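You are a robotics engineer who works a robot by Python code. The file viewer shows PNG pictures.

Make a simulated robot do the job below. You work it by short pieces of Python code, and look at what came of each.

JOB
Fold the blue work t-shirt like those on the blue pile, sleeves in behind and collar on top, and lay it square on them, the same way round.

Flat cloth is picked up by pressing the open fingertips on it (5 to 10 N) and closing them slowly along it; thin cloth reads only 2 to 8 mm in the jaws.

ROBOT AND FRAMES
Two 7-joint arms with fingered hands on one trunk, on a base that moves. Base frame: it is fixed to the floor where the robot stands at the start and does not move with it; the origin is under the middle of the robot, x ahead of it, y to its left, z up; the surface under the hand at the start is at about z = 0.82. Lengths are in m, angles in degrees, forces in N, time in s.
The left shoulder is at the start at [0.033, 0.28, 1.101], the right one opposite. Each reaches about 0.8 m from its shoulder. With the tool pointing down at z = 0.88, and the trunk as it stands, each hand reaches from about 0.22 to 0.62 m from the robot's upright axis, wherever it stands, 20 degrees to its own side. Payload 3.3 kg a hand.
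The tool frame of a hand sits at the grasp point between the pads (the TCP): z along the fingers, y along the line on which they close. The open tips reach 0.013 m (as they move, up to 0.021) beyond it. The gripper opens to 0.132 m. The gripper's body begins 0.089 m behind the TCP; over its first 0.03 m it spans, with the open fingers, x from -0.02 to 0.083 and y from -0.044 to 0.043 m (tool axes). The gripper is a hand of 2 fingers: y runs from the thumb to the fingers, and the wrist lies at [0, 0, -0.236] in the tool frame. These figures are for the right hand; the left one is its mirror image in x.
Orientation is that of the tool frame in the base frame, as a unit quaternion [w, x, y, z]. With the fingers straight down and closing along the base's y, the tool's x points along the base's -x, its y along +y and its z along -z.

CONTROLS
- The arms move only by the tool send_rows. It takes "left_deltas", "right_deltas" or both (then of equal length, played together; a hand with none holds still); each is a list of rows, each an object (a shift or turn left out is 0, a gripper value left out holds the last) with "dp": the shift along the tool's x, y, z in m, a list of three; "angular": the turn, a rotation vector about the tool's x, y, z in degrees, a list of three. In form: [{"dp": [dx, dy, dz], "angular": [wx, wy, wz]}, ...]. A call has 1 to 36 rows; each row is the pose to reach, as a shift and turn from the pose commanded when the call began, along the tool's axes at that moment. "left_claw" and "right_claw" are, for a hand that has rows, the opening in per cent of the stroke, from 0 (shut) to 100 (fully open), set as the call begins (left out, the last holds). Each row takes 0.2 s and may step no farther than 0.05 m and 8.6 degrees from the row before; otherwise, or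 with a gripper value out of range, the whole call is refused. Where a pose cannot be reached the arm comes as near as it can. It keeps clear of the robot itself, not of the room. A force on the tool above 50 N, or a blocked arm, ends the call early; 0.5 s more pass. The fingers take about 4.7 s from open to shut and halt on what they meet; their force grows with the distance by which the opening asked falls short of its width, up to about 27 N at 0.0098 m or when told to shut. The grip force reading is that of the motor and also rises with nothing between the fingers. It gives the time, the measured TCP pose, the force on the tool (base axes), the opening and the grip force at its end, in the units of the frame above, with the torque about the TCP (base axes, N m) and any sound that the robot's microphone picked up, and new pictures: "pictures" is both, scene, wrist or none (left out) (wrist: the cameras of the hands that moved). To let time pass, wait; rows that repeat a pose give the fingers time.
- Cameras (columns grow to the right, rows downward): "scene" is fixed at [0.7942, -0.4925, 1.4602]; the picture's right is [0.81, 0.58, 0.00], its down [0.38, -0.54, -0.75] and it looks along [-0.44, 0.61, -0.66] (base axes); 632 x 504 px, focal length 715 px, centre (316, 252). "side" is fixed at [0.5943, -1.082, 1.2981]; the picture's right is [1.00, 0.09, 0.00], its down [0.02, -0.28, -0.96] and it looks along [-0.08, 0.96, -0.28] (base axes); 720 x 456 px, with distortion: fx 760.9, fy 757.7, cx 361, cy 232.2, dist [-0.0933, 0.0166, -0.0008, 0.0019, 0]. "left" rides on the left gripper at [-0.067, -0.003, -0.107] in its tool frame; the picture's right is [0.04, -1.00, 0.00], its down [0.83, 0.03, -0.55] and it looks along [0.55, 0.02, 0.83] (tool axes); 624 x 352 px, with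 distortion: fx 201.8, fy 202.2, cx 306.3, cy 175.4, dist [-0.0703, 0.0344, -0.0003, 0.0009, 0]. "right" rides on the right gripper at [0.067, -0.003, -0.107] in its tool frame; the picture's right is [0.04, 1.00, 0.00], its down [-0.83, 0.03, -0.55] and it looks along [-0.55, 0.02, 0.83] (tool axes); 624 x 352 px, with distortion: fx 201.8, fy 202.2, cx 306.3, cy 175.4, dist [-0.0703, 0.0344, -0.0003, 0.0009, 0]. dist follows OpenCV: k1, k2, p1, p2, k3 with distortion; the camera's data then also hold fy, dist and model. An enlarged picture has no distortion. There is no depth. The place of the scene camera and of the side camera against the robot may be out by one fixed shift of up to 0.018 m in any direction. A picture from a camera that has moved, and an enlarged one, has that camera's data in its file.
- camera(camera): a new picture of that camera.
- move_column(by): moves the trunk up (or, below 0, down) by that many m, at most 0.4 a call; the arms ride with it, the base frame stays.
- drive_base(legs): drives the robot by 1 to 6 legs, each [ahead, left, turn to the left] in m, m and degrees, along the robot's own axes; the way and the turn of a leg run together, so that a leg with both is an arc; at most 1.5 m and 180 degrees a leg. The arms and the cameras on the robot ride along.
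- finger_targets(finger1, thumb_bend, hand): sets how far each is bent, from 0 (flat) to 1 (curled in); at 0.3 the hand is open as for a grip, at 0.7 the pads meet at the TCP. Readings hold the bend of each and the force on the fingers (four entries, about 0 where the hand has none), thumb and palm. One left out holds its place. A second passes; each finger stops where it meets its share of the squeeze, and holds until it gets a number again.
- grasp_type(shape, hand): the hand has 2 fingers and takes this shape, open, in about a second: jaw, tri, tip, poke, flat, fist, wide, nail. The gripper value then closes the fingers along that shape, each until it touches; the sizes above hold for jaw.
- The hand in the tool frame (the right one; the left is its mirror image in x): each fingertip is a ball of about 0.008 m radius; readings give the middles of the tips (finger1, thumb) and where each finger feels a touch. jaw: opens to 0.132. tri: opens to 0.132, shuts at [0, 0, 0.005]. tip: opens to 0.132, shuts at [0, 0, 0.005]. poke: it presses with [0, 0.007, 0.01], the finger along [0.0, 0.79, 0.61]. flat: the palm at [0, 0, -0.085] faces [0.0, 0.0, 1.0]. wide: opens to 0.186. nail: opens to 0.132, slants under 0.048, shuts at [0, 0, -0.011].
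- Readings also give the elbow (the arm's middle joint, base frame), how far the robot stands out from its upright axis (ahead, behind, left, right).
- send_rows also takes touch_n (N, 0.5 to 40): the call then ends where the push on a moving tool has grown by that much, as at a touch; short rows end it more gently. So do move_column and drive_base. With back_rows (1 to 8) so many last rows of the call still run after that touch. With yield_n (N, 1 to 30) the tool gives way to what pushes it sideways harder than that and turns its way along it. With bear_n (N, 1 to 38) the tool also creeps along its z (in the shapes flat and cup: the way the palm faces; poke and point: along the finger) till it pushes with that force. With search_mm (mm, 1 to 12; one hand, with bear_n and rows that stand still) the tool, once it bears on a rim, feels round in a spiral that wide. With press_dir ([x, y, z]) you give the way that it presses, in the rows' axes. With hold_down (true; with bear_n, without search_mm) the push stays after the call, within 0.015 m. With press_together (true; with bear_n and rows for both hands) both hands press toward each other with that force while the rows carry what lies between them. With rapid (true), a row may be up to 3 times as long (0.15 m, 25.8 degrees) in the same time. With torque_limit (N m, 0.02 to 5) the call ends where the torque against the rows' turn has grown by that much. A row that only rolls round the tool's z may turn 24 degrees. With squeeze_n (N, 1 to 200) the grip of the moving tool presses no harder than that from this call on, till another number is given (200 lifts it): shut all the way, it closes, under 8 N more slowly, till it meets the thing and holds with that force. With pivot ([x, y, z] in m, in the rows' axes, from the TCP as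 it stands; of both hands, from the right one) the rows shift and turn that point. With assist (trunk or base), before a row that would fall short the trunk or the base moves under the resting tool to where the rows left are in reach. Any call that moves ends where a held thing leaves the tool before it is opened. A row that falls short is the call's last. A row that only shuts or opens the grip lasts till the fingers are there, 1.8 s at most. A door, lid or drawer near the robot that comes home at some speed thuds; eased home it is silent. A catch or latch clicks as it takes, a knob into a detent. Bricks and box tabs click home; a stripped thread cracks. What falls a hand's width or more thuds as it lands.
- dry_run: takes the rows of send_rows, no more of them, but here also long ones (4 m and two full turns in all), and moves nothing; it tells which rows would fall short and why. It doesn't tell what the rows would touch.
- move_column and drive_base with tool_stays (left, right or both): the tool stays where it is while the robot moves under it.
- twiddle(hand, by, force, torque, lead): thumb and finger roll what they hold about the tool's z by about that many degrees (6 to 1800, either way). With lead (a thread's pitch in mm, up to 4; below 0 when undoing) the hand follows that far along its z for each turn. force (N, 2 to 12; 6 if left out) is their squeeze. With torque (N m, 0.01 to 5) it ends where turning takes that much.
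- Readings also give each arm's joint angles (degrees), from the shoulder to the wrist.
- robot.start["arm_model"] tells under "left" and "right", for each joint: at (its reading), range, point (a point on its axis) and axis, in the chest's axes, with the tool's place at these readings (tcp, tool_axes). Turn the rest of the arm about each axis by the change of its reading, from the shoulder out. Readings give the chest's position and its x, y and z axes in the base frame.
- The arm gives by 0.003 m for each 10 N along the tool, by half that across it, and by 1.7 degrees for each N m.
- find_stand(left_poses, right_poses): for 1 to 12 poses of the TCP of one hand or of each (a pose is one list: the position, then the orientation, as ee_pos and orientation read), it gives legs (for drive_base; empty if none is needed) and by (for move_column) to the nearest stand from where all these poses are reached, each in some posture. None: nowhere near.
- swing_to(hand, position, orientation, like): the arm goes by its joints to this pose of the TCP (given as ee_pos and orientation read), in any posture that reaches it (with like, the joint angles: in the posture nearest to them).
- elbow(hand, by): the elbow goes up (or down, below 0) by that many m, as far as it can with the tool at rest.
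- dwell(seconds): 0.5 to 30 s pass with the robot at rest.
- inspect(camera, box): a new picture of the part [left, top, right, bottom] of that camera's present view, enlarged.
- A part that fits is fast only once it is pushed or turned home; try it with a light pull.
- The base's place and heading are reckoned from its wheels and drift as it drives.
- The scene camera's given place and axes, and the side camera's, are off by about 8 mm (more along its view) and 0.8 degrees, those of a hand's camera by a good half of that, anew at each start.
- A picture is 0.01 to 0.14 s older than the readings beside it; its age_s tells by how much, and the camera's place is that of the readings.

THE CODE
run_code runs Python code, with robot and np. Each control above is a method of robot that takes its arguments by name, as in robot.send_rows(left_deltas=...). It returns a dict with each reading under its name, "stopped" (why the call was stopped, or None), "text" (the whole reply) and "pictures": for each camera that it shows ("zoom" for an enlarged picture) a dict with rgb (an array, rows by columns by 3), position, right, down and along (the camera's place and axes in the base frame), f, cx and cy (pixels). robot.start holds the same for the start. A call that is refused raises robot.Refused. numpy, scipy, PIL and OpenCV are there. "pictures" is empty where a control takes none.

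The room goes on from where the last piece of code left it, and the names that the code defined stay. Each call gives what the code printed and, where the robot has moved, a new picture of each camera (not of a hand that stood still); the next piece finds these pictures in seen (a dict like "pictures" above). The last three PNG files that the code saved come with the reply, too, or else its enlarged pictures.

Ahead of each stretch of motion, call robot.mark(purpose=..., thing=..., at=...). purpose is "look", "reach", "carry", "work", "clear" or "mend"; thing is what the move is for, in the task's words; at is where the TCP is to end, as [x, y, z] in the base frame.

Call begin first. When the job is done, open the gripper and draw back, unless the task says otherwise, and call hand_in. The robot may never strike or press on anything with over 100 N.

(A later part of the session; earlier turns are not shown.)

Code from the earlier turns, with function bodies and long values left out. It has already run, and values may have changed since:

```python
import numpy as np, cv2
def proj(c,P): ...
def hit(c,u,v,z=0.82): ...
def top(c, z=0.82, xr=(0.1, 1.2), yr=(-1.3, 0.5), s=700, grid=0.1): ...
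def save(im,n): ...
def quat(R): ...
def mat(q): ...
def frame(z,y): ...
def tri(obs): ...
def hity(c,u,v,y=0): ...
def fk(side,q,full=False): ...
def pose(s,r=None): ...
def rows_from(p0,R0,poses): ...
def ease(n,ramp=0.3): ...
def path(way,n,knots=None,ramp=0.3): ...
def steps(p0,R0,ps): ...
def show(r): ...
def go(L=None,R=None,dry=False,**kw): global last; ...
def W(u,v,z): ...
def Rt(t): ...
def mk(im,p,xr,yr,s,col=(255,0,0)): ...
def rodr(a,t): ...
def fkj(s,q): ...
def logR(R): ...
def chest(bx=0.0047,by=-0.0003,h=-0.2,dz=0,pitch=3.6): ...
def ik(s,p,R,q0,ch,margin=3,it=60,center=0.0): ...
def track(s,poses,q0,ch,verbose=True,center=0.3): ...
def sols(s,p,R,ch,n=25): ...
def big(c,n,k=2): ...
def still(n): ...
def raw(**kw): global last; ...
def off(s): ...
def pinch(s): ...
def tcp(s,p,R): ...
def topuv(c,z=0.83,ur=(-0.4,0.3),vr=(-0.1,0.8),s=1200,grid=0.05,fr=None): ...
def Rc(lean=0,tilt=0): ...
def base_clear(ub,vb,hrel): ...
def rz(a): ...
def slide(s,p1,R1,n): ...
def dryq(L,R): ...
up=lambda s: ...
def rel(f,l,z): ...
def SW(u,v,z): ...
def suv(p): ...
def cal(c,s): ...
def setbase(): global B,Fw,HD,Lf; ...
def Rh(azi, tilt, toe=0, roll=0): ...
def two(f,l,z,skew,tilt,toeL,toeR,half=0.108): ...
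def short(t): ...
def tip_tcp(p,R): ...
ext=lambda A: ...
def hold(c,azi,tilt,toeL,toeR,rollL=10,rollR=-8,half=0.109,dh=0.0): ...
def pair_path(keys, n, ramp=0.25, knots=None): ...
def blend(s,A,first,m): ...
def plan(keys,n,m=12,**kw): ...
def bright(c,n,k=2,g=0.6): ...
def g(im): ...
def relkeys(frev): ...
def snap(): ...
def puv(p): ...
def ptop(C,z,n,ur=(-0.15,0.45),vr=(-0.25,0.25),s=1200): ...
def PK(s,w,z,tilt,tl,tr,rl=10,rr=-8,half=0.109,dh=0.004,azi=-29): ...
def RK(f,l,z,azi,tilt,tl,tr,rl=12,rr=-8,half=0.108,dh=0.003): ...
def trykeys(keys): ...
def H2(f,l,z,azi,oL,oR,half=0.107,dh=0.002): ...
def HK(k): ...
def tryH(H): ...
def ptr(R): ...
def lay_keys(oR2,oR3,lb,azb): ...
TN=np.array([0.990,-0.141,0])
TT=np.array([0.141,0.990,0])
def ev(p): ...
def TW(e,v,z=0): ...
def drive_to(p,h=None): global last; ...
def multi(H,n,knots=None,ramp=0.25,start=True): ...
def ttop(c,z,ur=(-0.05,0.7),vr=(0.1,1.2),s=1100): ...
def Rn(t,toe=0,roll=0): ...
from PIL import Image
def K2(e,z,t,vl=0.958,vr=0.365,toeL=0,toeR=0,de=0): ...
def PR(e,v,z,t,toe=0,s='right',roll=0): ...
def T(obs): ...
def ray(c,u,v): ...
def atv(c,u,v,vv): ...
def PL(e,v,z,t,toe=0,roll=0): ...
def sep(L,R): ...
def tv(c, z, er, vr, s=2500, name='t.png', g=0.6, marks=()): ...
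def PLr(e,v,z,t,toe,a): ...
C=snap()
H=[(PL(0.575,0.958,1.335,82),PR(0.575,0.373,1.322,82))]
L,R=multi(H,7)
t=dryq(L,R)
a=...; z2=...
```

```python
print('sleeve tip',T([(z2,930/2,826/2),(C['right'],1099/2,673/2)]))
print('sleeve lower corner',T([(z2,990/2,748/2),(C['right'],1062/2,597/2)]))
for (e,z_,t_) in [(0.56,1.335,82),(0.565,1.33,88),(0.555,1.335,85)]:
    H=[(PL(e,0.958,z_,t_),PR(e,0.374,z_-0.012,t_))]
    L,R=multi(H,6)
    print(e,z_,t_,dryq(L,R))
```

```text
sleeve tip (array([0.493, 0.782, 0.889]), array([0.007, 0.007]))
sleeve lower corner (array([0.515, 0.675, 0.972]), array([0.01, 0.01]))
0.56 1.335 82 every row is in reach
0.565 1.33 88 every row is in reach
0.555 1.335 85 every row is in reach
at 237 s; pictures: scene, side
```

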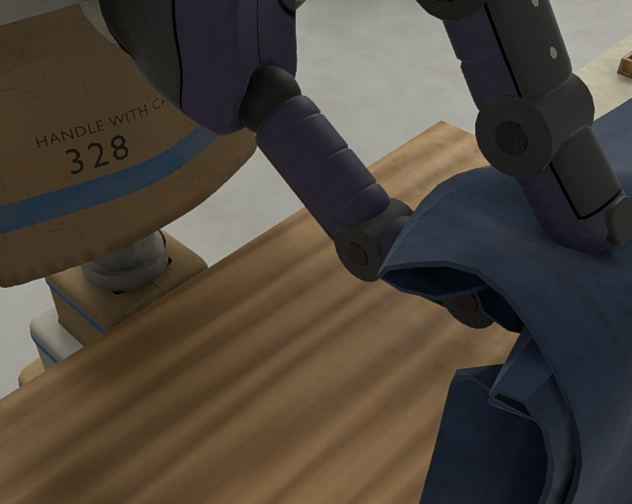

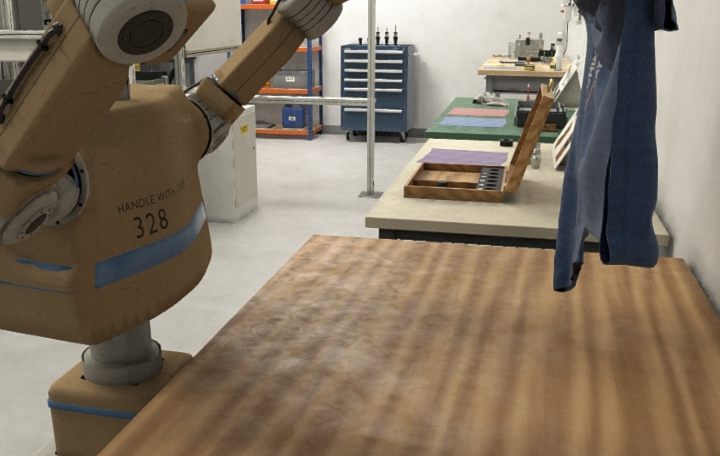

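```python
def lay(eend,tend,vl=0.958,vr=0.374):
    K=[(0.562,1.325,86,0.012),(0.535,1.28,80,0.010),(0.43,1.18,60,0.008),(0.30,1.06,36,0.004),(0.17,0.942,12,0.0),(eend,0.848,tend,0)]
    return [(PL(e,vl,z_,t_),PR(e,vr,z_-d,t_)) for e,z_,t_,d in K]
for eend,tend in [(0.06,0),(0.06,-8),(0.055,-12)]:
    L,R=multi(lay(eend,tend),34)
    print(eend,tend,dryq(L,R))
```

```text
0.06 0 left hand would fall short: row 32, 33, 34 (row 32: joint 3, 4 at its end (1 is at the shoulder); short by 0.007 m and 0.0 degrees; the last pose is in reach with the tru | right hand would fall short: row 31, 32, 33, 34 (row 31: joint 3, 4 at its end (1 is at the shoulder); short by 0.006 m and 0.0 degrees; the last pose is in reach with th
0.06 -8 every row is in reach
0.055 -12 every row is in reach
at 237 s; pictures: scene, side
```

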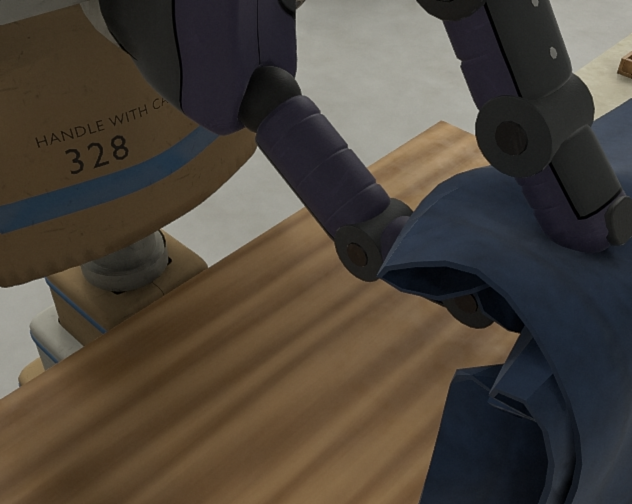

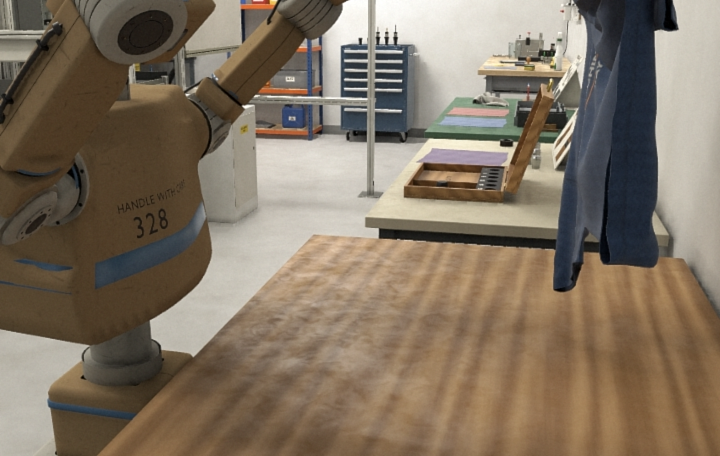

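```python
H=lay(0.06,-8)[:1]
L,R=multi(H,6)
t=dryq(L,R); print(t,sep(L,R))
if 'every' in t:
    robot.mark(purpose='work',thing='blue work t-shirt',at=[float(x) for x in L[-1][0]])
    r=go(L,R)
    a=robot.inspect(camera='side',box=[480,0,720,340]); z2=a['pictures']['zoom']; bright(z2,'z2.png',k=2,g=0.55)
    C=snap(); bright(C['left'],'l.png',k=2,g=0.6); bright(C['right'],'r.png',k=2,g=0.6)
```

```text
every row is in reach [0.566 0.57  0.574 0.578 0.582 0.584]
t 238.5 stopped None
left [0.9004, 0.1802, 1.3369] z [ 0.99 -0.14 -0.07] F [-0.6, -1.9, -0.5] w 0.0094 g 26.8 tips [[-0.0001, 0.0202, 0.0029], [0.0006, 0.0026, 0.0022]] q [135.2, 17.7, -119.6, 42.0, -30.4, -2.3, -55.3]
right [0.8178, -0.3985, 1.3259] z [ 0.99 -0.14 -0.07] F [2.6, 1.8, -2.0] w 0.0097 g 26.8 tips [[-0.0005, 0.0212, 0.0032], [-0.0002, 0.0049, 0.0024]] q [135.8, 19.2, -118.0, 49.2, -32.6, -8.8, -53.2]
base [0.1239, -0.0176, -7.5] chest [0.1415, -0.0207, 1.0995] [0.9894, -0.1295, -0.0654]
at 240 s; pictures: scene, right, left, side, z2.png, l.png, r.png
```

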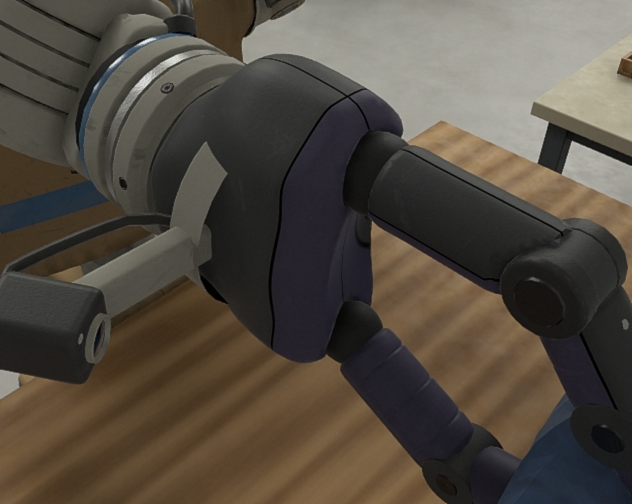

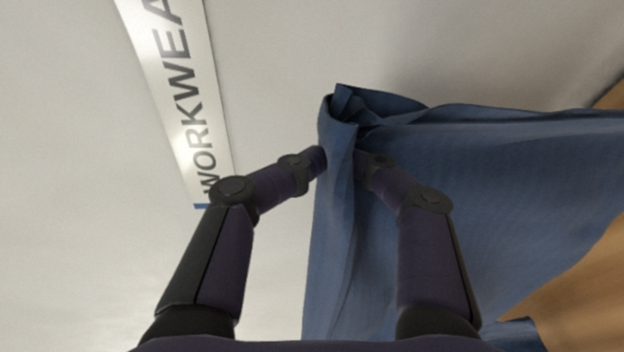

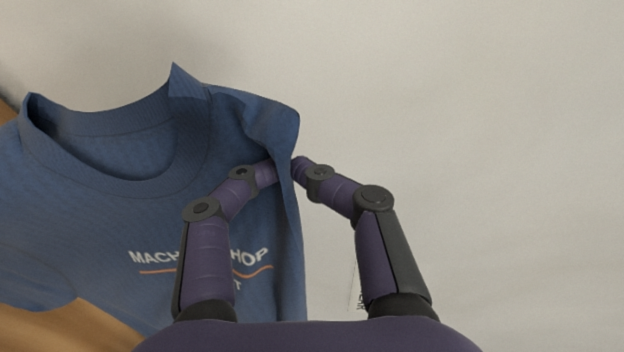

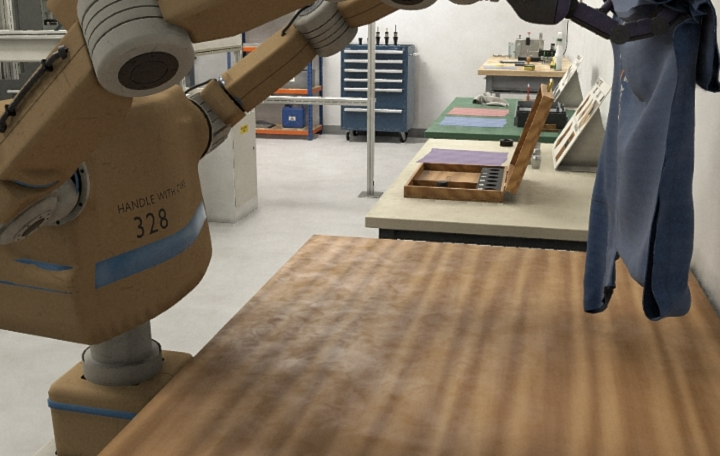

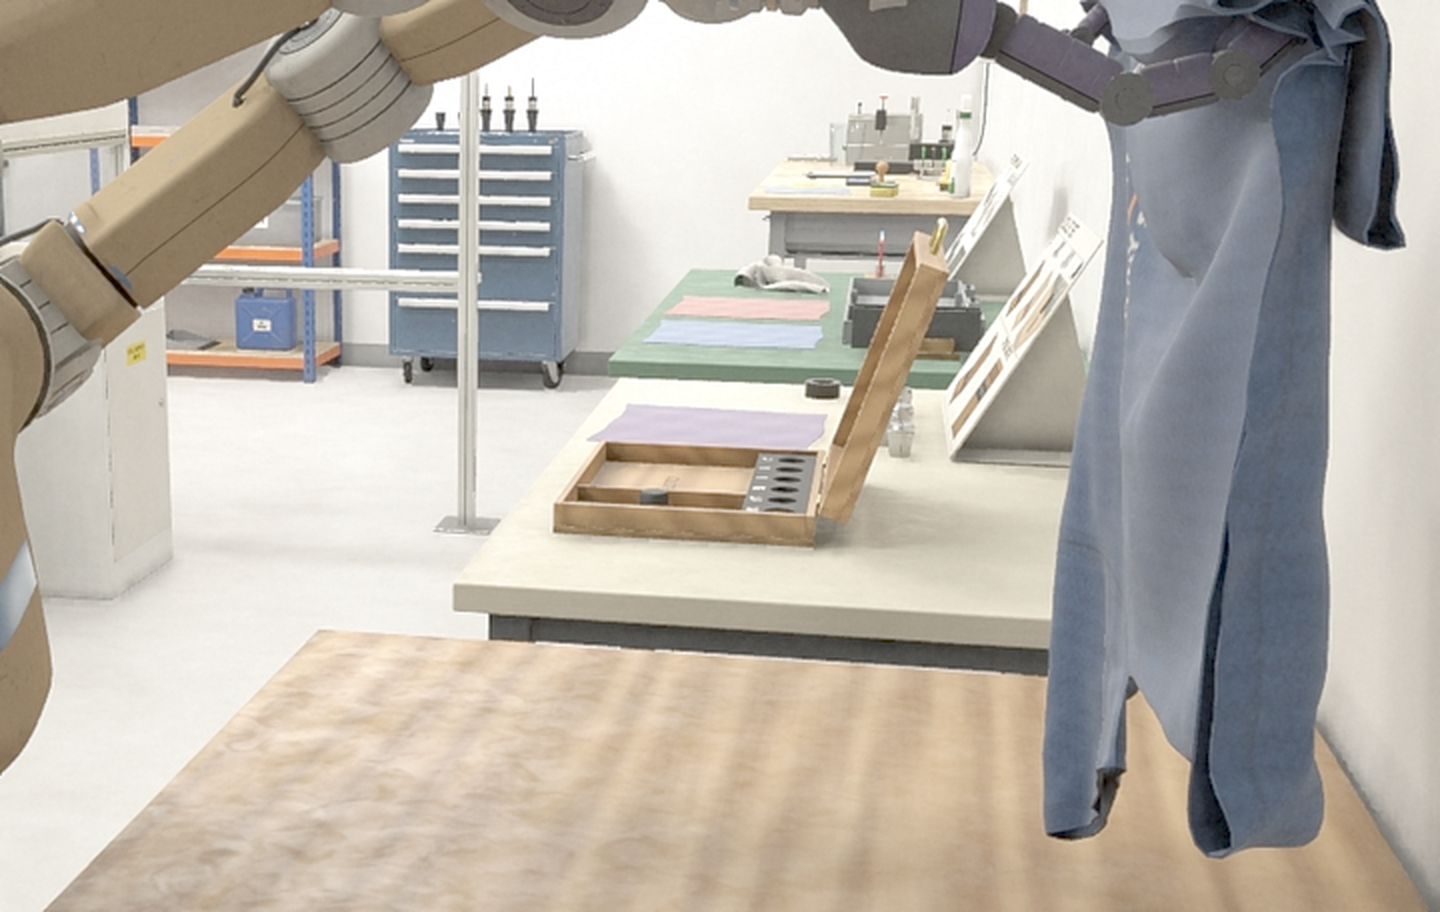

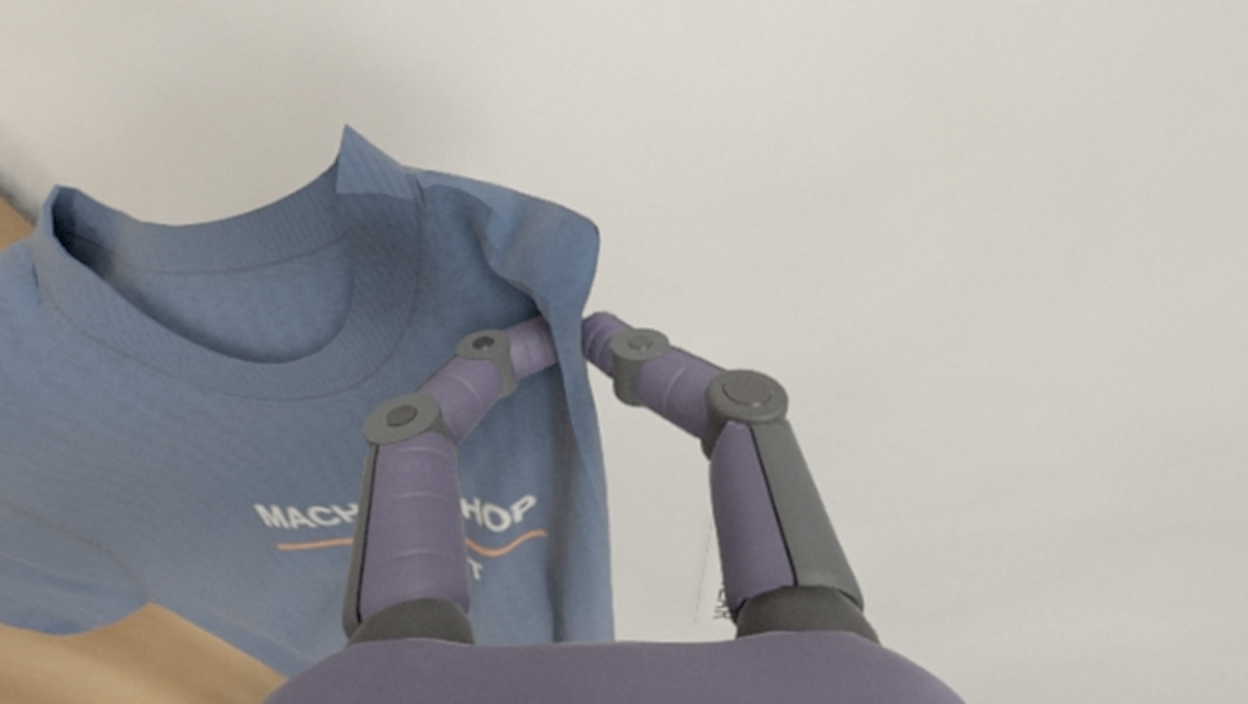

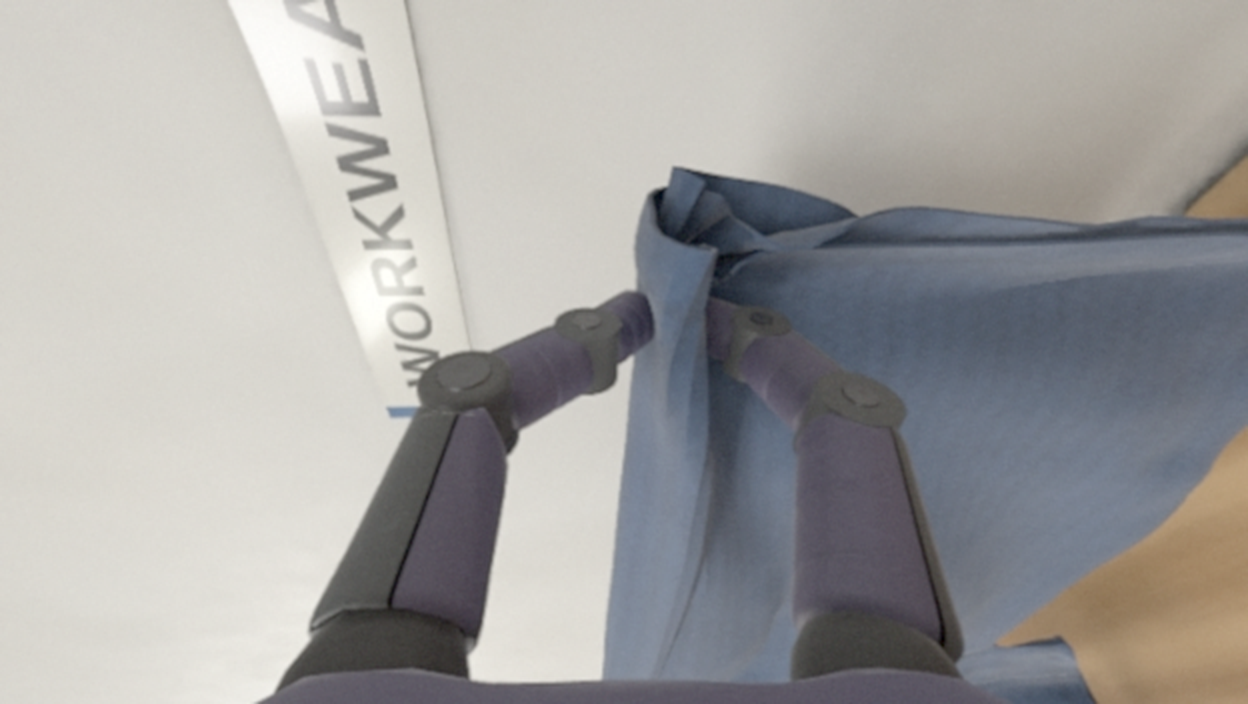

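```python
K=[(0.53,1.285,80,0.010,0.0),(0.425,1.185,60,0.008,0.004),(0.295,1.065,36,0.004,0.024),(0.168,0.944,12,0.0,0.028),(0.06,0.848,-8,0,0.028)]
H=[(PL(e,0.958+dv,z_,t_),PR(e,0.374+dv,z_-d,t_)) for e,z_,t_,d,dv in K]
L,R=multi(H,30,ramp=0.15)
t=dryq(L,R); print(t,sep(L,R).max())
if 'every' in t:
    robot.mark(purpose='work',thing='blue work t-shirt',at=[float(x) for x in L[-1][0]])
    r=go(L,R)
```

```text
every row is in reach 0.584
t 246.6 stopped None
left [0.4172, 0.2772, 0.8498] z [-0.14  0.02 -0.99] F [0.5, -1.5, -0.3] w 0.0092 g 27.3 tips [[-0.0001, 0.0202, 0.0029], [0.0006, 0.0026, 0.0022]] q [134.6, 53.0, -127.9, 138.0, -72.3, 20.8, -11.6]
right [0.3395, -0.3028, 0.8477] z [-0.13  0.02 -0.99] F [0.0, 1.3, -0.2] w 0.0092 g 26.4 tips [[0.0009, 0.0233, 0.0042], [-0.0006, 0.0064, 0.0017]] q [126.7, 39.1, -117.2, 139.7, -66.6, 19.8, 7.9]
base [0.1239, -0.0176, -7.5] chest [0.1397, -0.0201, 1.0992] [0.9895, -0.1296, -0.0638]
at 247 s; pictures: scene, right, left, side
```

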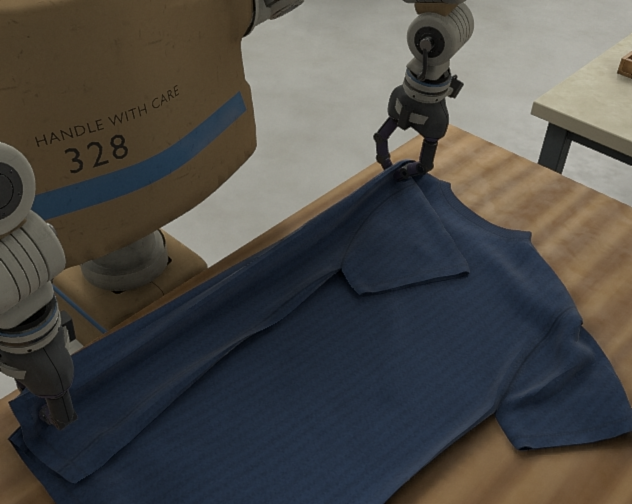

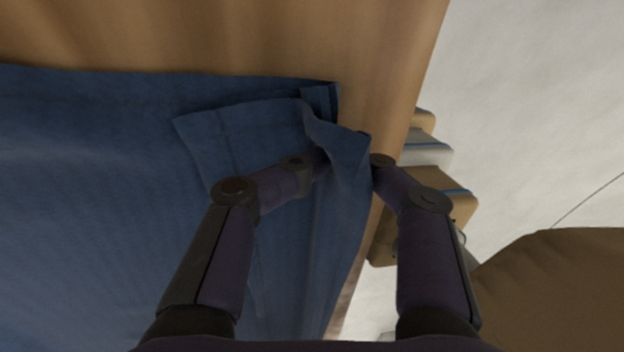

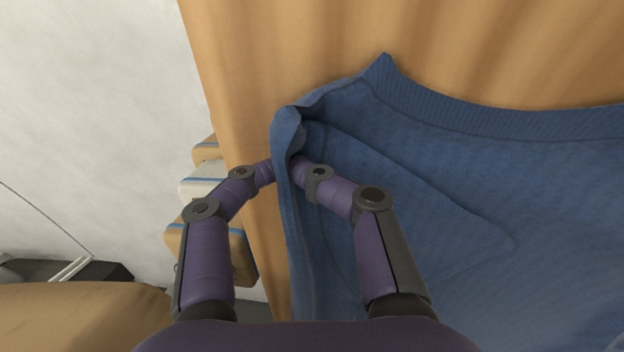

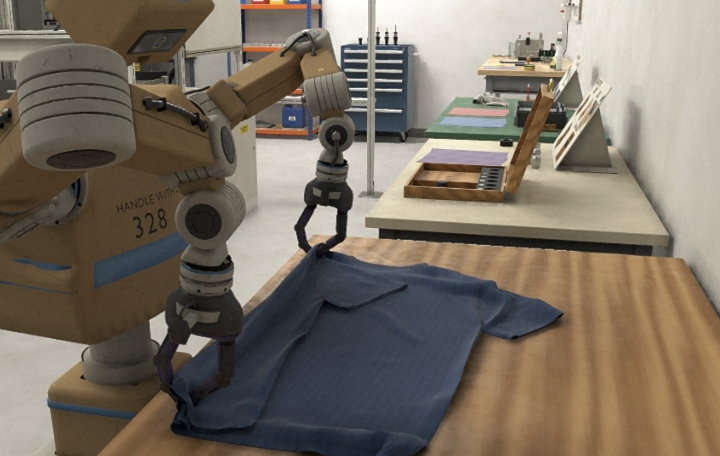

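```python
C=snap(); sc=robot.camera(camera='scene')['pictures']['scene']; sd=robot.camera(camera='side')['pictures']['side']
tv(sc,0.826,(-0.03,0.62),(0.28,1.12),s=1400,name='t0.png'); tv(sd,0.826,(-0.03,0.62),(0.28,1.12),s=1400,name='t1.png')
a=tv(C['left'],0.826,(-0.03,0.62),(0.70,1.12),s=1400,name='t2.png'); b=tv(C['right'],0.826,(-0.03,0.62),(0.28,0.70),s=1400,name='t2.png')
Image.fromarray(np.hstack([a,b])).save('t2.png')
```

```text
at 247 s; pictures: t0.png, t1.png, t2.png
```

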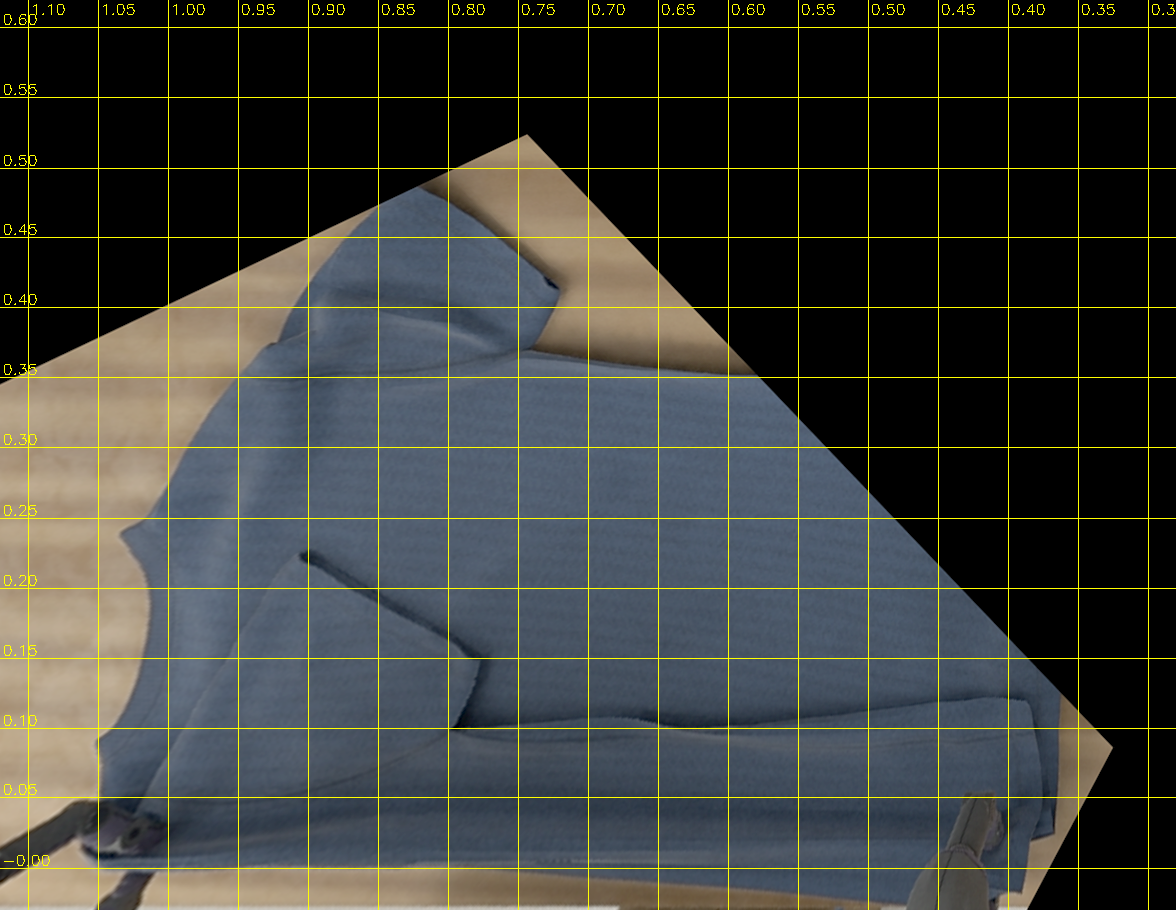

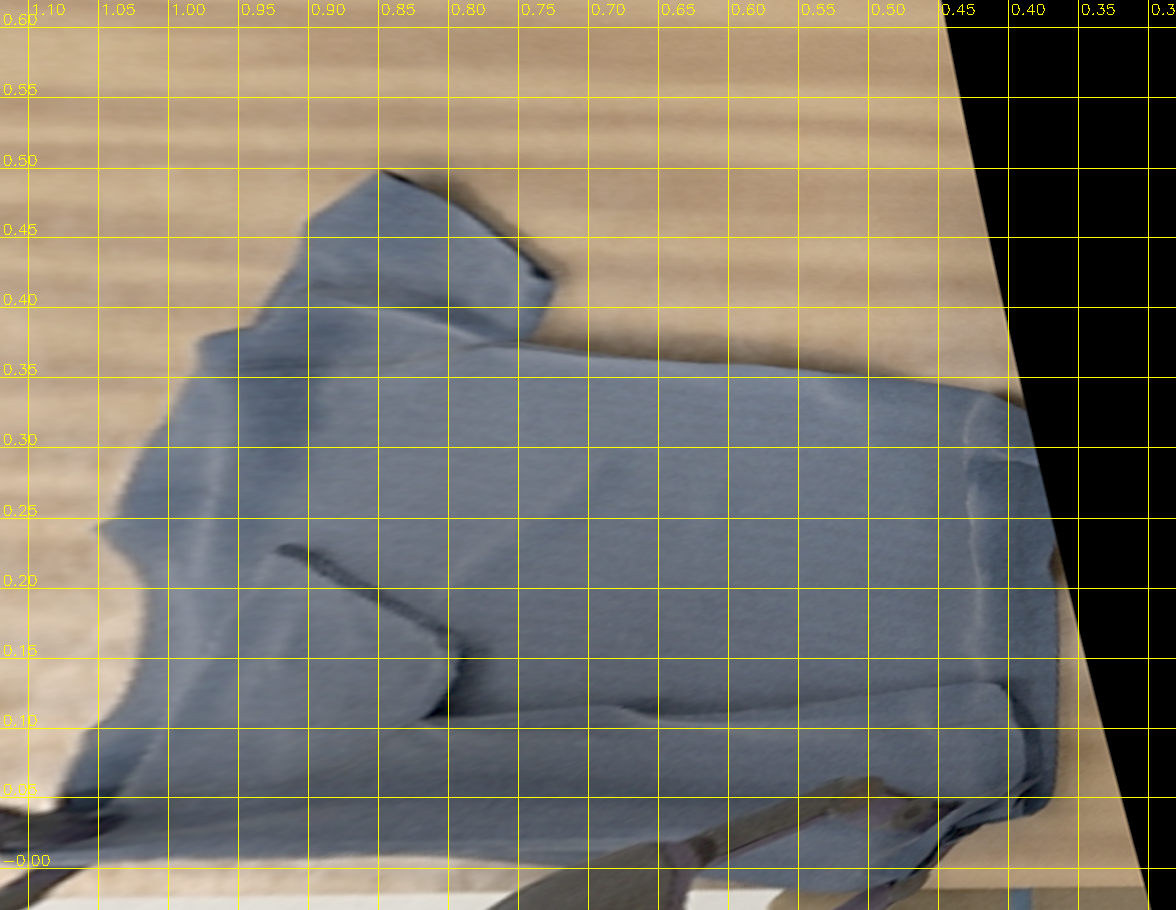

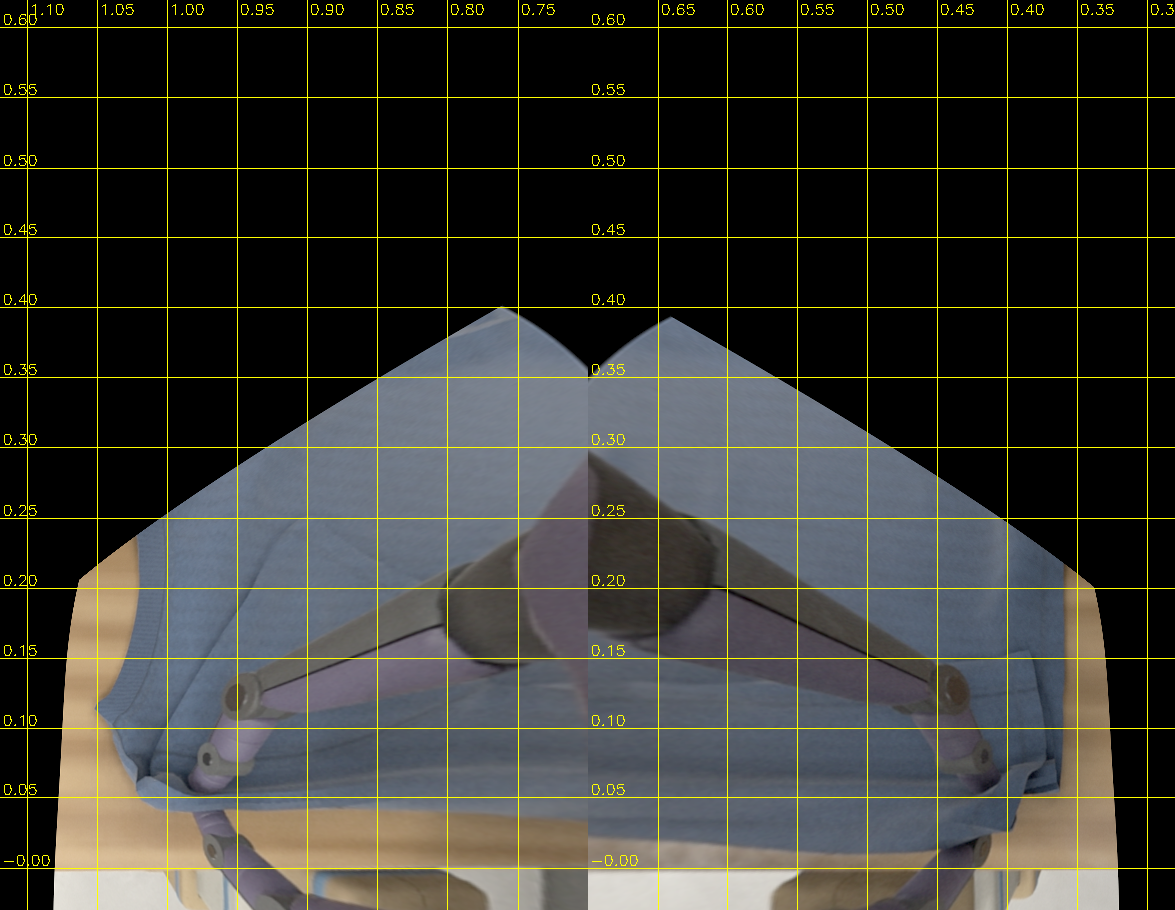

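```python
from scipy.spatial.transform import Rotation as Ro
def Rs(side,lean,az=0):
    R0=rz(-90 if side=='left' else 90)@Rn(0)
    ax=rz(az)@np.array([TT[0],TT[1],0.]); 
    return Ro.from_rotvec(-np.radians(lean)*ax/np.linalg.norm(ax)).as_matrix()@rz(az)@R0
for s_,cx in(('left',-0.067),('right',0.067)):
    R_=Rs(s_,35); print(s_,R_[:,2]@TN,(R_@np.array([cx,0,0]))@TN,(R_@np.array([cx,0,0]))[2])
for lean in (20,25,30,35):
    tg=tip_tcp(TW(0.49,0.84,0.831),Rs('left',lean,-10))
    L=path([pose('left'),(TW(0.2,0.95,0.98),rz(-40)@Rn(0)),tg],30); print('L',lean,dryq(L,None))
for lean in (-25,-20,-15,-10):
    tg=tip_tcp(TW(0.333,0.39,0.831),Rs('right',lean,-6))
    R=path([pose('right'),(TW(0.2,0.39,0.95),rz(40)@Rn(-10)),tg],30); print('R',lean,dryq(None,R))
```

```text
left 0.573570987349018 0.054882665294031234 0.03842962103905512
right 0.573570987349018 0.054882665294031234 0.03842962103905512
L 20 left hand would fall short: row 26, 27, 28, 29, 30 (row 26: joint 3 at its end (1 is at the shoulder); short by 0.009 m and 1.0 degrees; the last pose is in reach with th
L 25 every row is in reach
L 30 every row is in reach
L 35 every row is in reach
R -25 right hand would fall short: row 21, 22, 23, 24, 25, 26, 27, 28, 29, 30 (row 21: joint 3, 5 at its end (1 is at the shoulder); short by 0.015 m and 4.0 degrees; no clear 
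R -20 right hand would fall short: row 22, 23, 24, 25, 26, 27, 28, 29, 30 (row 22: joint 3, 5 at its end (1 is at the shoulder); short by 0.015 m and 4.0 degrees; another postu
R -15 right hand would fall short: row 24, 25, 26, 27, 28, 29, 30 (row 24: joint 3, 5 at its end (1 is at the shoulder); short by 0.016 m and 3.0 degrees; another posture of th
R -10 right hand would fall short: row 27, 28, 29, 30 (row 27: joint 3 at its end (1 is at the shoulder); short by 0.01 m and 2.0 degrees; another posture of the arm reaches th
at 247 s; pictures: scene, side
```

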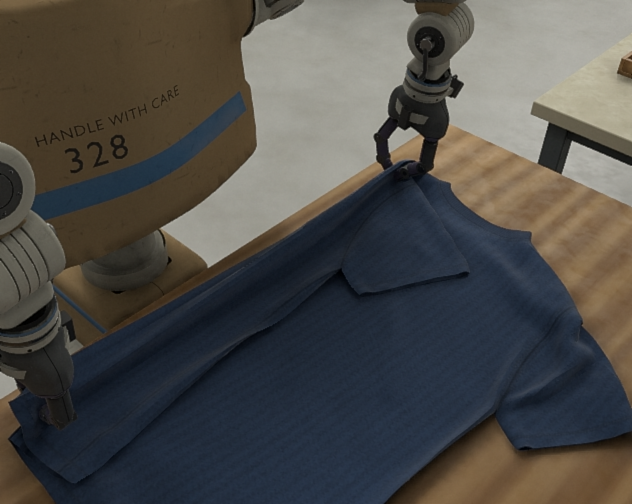

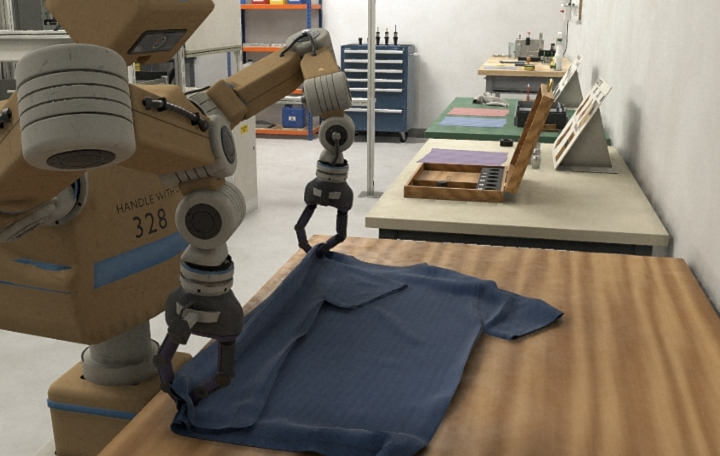

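```python
RLs=Rs('left',26,-12); RRs=Rs('right',-3,-6)
pLs=TW(0.485,0.835,0.831); pRs=TW(0.33,0.395,0.831)
def hov(p,R,d): 
    q=tip_tcp(p,R); return (q[0]-R[:,2]*d*0.6+np.array([0,0,d*0.4]),R)
a0=pose('left'); b0=pose('right')
a1=PL(0.050,0.986,0.847,-12); b1=PR(0.050,0.402,0.847,-12)
L1,R1=multi([(a1,b1)],7)
a2=PL(0.075,0.984,0.925,-10); b2=PR(0.07,0.402,0.925,-10)
a3=(TW(0.26,0.92,0.975),rz(-52)@Rn(0)); b3=(TW(0.20,0.40,0.96),rz(42)@Rn(-4))
a4=hov(pLs,RLs,0.075); b4=hov(pRs,RRs,0.075)
L2=path([a1,a2,a3,a4],22,knots=[0,0.22,0.62,1]); R2=path([b1,b2,b3,b4],22,knots=[0,0.22,0.62,1])
L=L1+L2; R=R1+R2
t=dryq(L,R); print(len(L),t)
print(np.round([ev(x[0]) for x in L[5:14]],3))
```

```text
29 every row is in reach
[[0.062 0.986 0.847]
 [0.062 0.986 0.847]
 [0.062 0.986 0.851]
 [0.062 0.986 0.859]
 [0.064 0.986 0.871]
 [0.067 0.986 0.886]
 [0.073 0.986 0.902]
 [0.081 0.985 0.918]
 [0.093 0.983 0.931]]
at 247 s; pictures: scene, side
```

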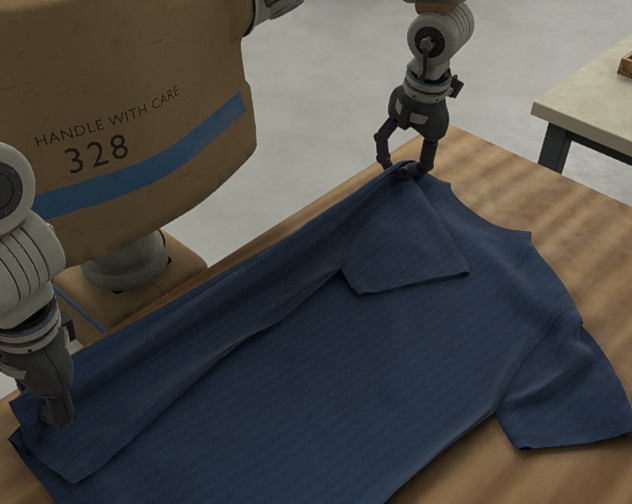

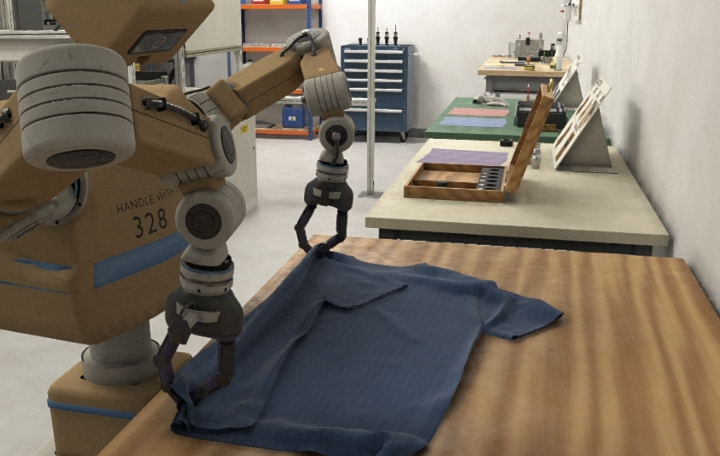

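```python
a1=PL(0.049,0.988,0.847,-12); b1=PR(0.047,0.398,0.846,-13)
L1,R1=multi([(a1,b1)],8)
a2=PL(0.056,1.005,0.905,-11); b2=PR(0.05,0.355,0.885,-13)
a3=(TW(0.25,0.94,0.975),rz(-52)@Rn(0)); b3=(TW(0.18,0.35,0.96),rz(42)@Rn(-4))
L2=path([a1,a2,a3,a4],23,knots=[0,0.22,0.62,1]); R2=path([b1,b2,b3,b4],23,knots=[0,0.22,0.62,1])
L=L1+L2; R=R1+R2
t=dryq(L,R); print(len(L),t)
print(np.round([ev(x[0]) for x in R[6:16]],3))
if 'every' in t:
    robot.mark(purpose='reach',thing='blue work t-shirt',at=[float(x) for x in L[-1][0]])
    r=go(L,R,left_claw=36,right_claw=45)
```

```text
31 every row is in reach
[[0.063 0.398 0.846]
 [0.062 0.398 0.846]
 [0.062 0.396 0.847]
 [0.062 0.392 0.85 ]
 [0.062 0.386 0.854]
 [0.063 0.378 0.86 ]
 [0.063 0.369 0.867]
 [0.064 0.361 0.876]
 [0.065 0.354 0.886]
 [0.072 0.35  0.9  ]]
Traceback (most recent call last):
  File "code112", line 11, in <module>
    r=go(L,R,left_claw=36,right_claw=45)
  File "code7", line 35, in go
    r=robot.send_rows(**a,**kw); last={**last,**r}; show(r); return r
Refused: row 23 steps farther than a row can; nothing moved
at 247 s; pictures: scene, side
```

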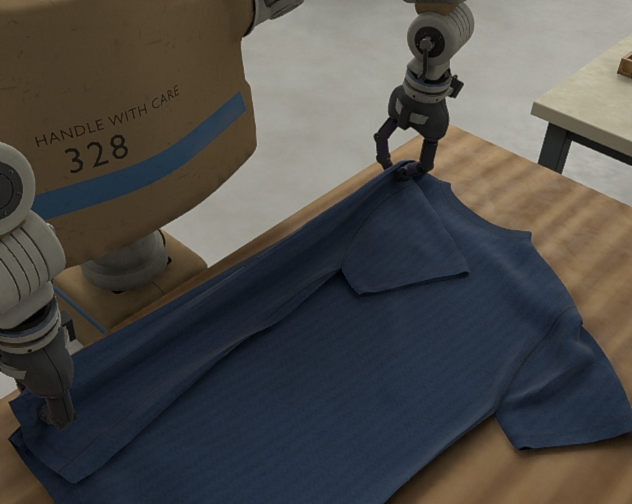

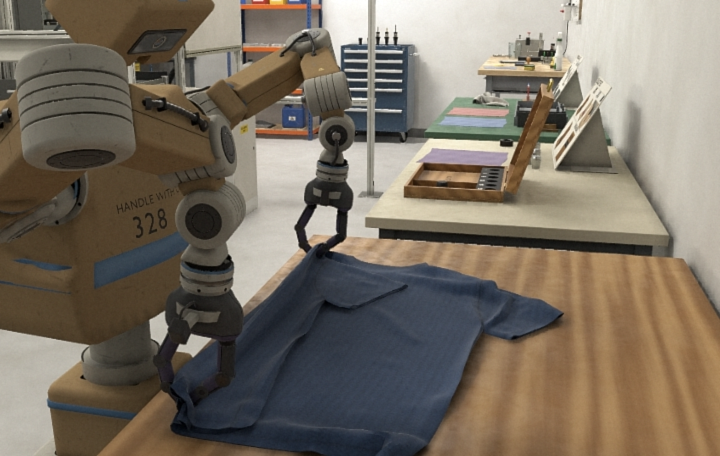

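```python
def mx(side,L):
    p,R=pose(side); out=[]
    for q,Q in L:
        out.append((np.linalg.norm(q-p),np.degrees(np.linalg.norm(Ro.from_matrix(R.T@Q).as_rotvec())))); p,R=q,Q
    return np.round(np.max(out,0),3)
L2=path([a1,a2,a3,a4],28,knots=[0,0.2,0.6,1],ramp=0.2); R2=path([b1,b2,b3,b4],28,knots=[0,0.2,0.6,1],ramp=0.2)
L=L1+L2; R=R1+R2
t=dryq(L,R); print(len(L),t,mx('left',L),mx('right',R))
if 'every' in t and mx('left',L)[1]<8.5:
    r=go(L,R,left_claw=36,right_claw=45)
```

```text
36 every row is in reach [0.028 6.133] [0.019 4.702]
t 255.3 stopped None
left [0.7879, 0.0739, 0.9046] z [ 0.41 -0.15 -0.9 ] F [0.0, -0.1, -0.1] w 0.0483 g 0.1 tips [[-0.0005, 0.0321, 0.0048], [-0.0007, -0.0314, 0.0051]] q [114.5, 3.8, -129.6, 47.6, -50.6, 25.4, -137.3]
right [0.5966, -0.3465, 0.9094] z [-0.05  0.02 -1.  ] F [-0.4, 0.2, 0.1] w 0.06 g 0.1 tips [[-0.0006, 0.0381, 0.0049], [-0.0002, -0.0385, 0.0035]] q [123.1, 6.8, -143.1, 55.5, -67.4, 53.6, -129.3]
base [0.1239, -0.0176, -7.5] chest [0.1416, -0.021, 1.0999] [0.9894, -0.1295, -0.0654]
at 255 s; pictures: scene, right, left, side
```

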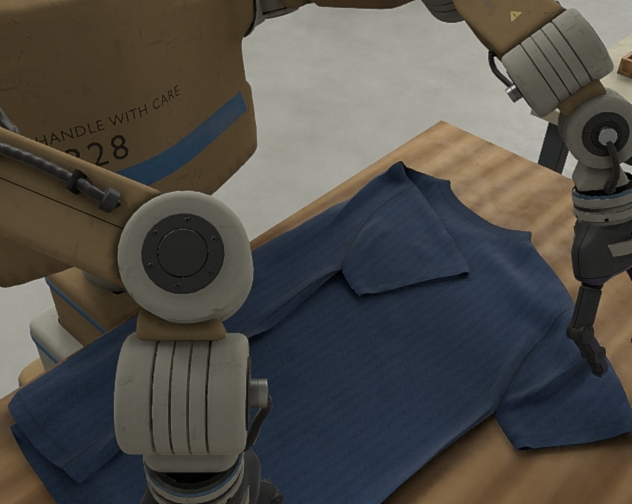

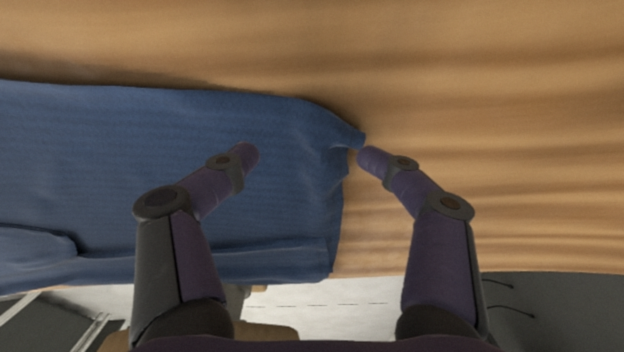

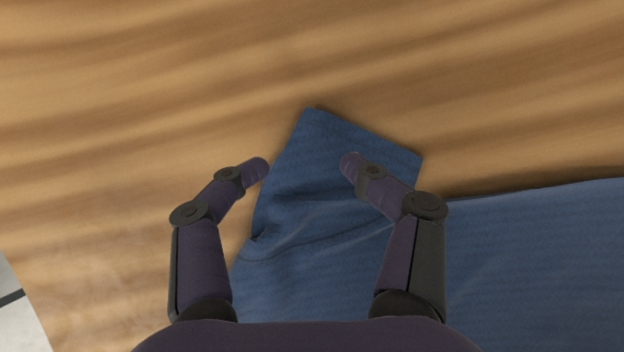

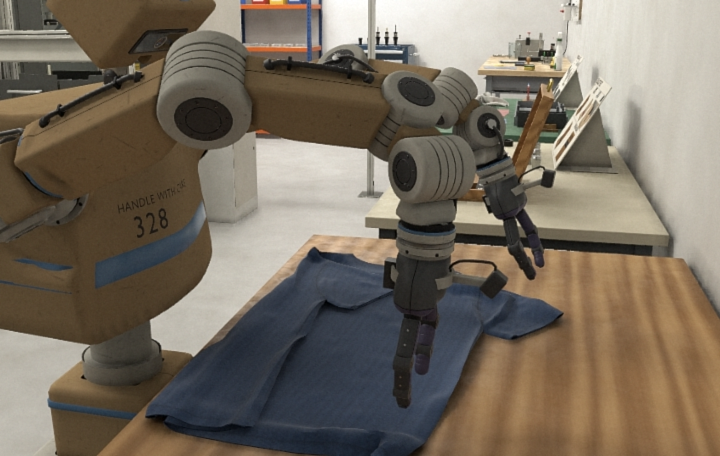

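```python
C=snap(); sc=robot.camera(camera='scene')['pictures']['scene']
a=tv(C['left'],0.826,(0.15,0.58),(0.66,1.08),s=2200,name='t0.png'); b=tv(C['right'],0.826,(-0.03,0.42),(0.28,0.72),s=2200,name='t1.png')
a=robot.inspect(camera='right',box=[250,70,400,290]); bright(a['pictures']['zoom'],'z0.png',k=2,g=0.55)
```

```text
at 255 s; pictures: t0.png, t1.png, z0.png
```

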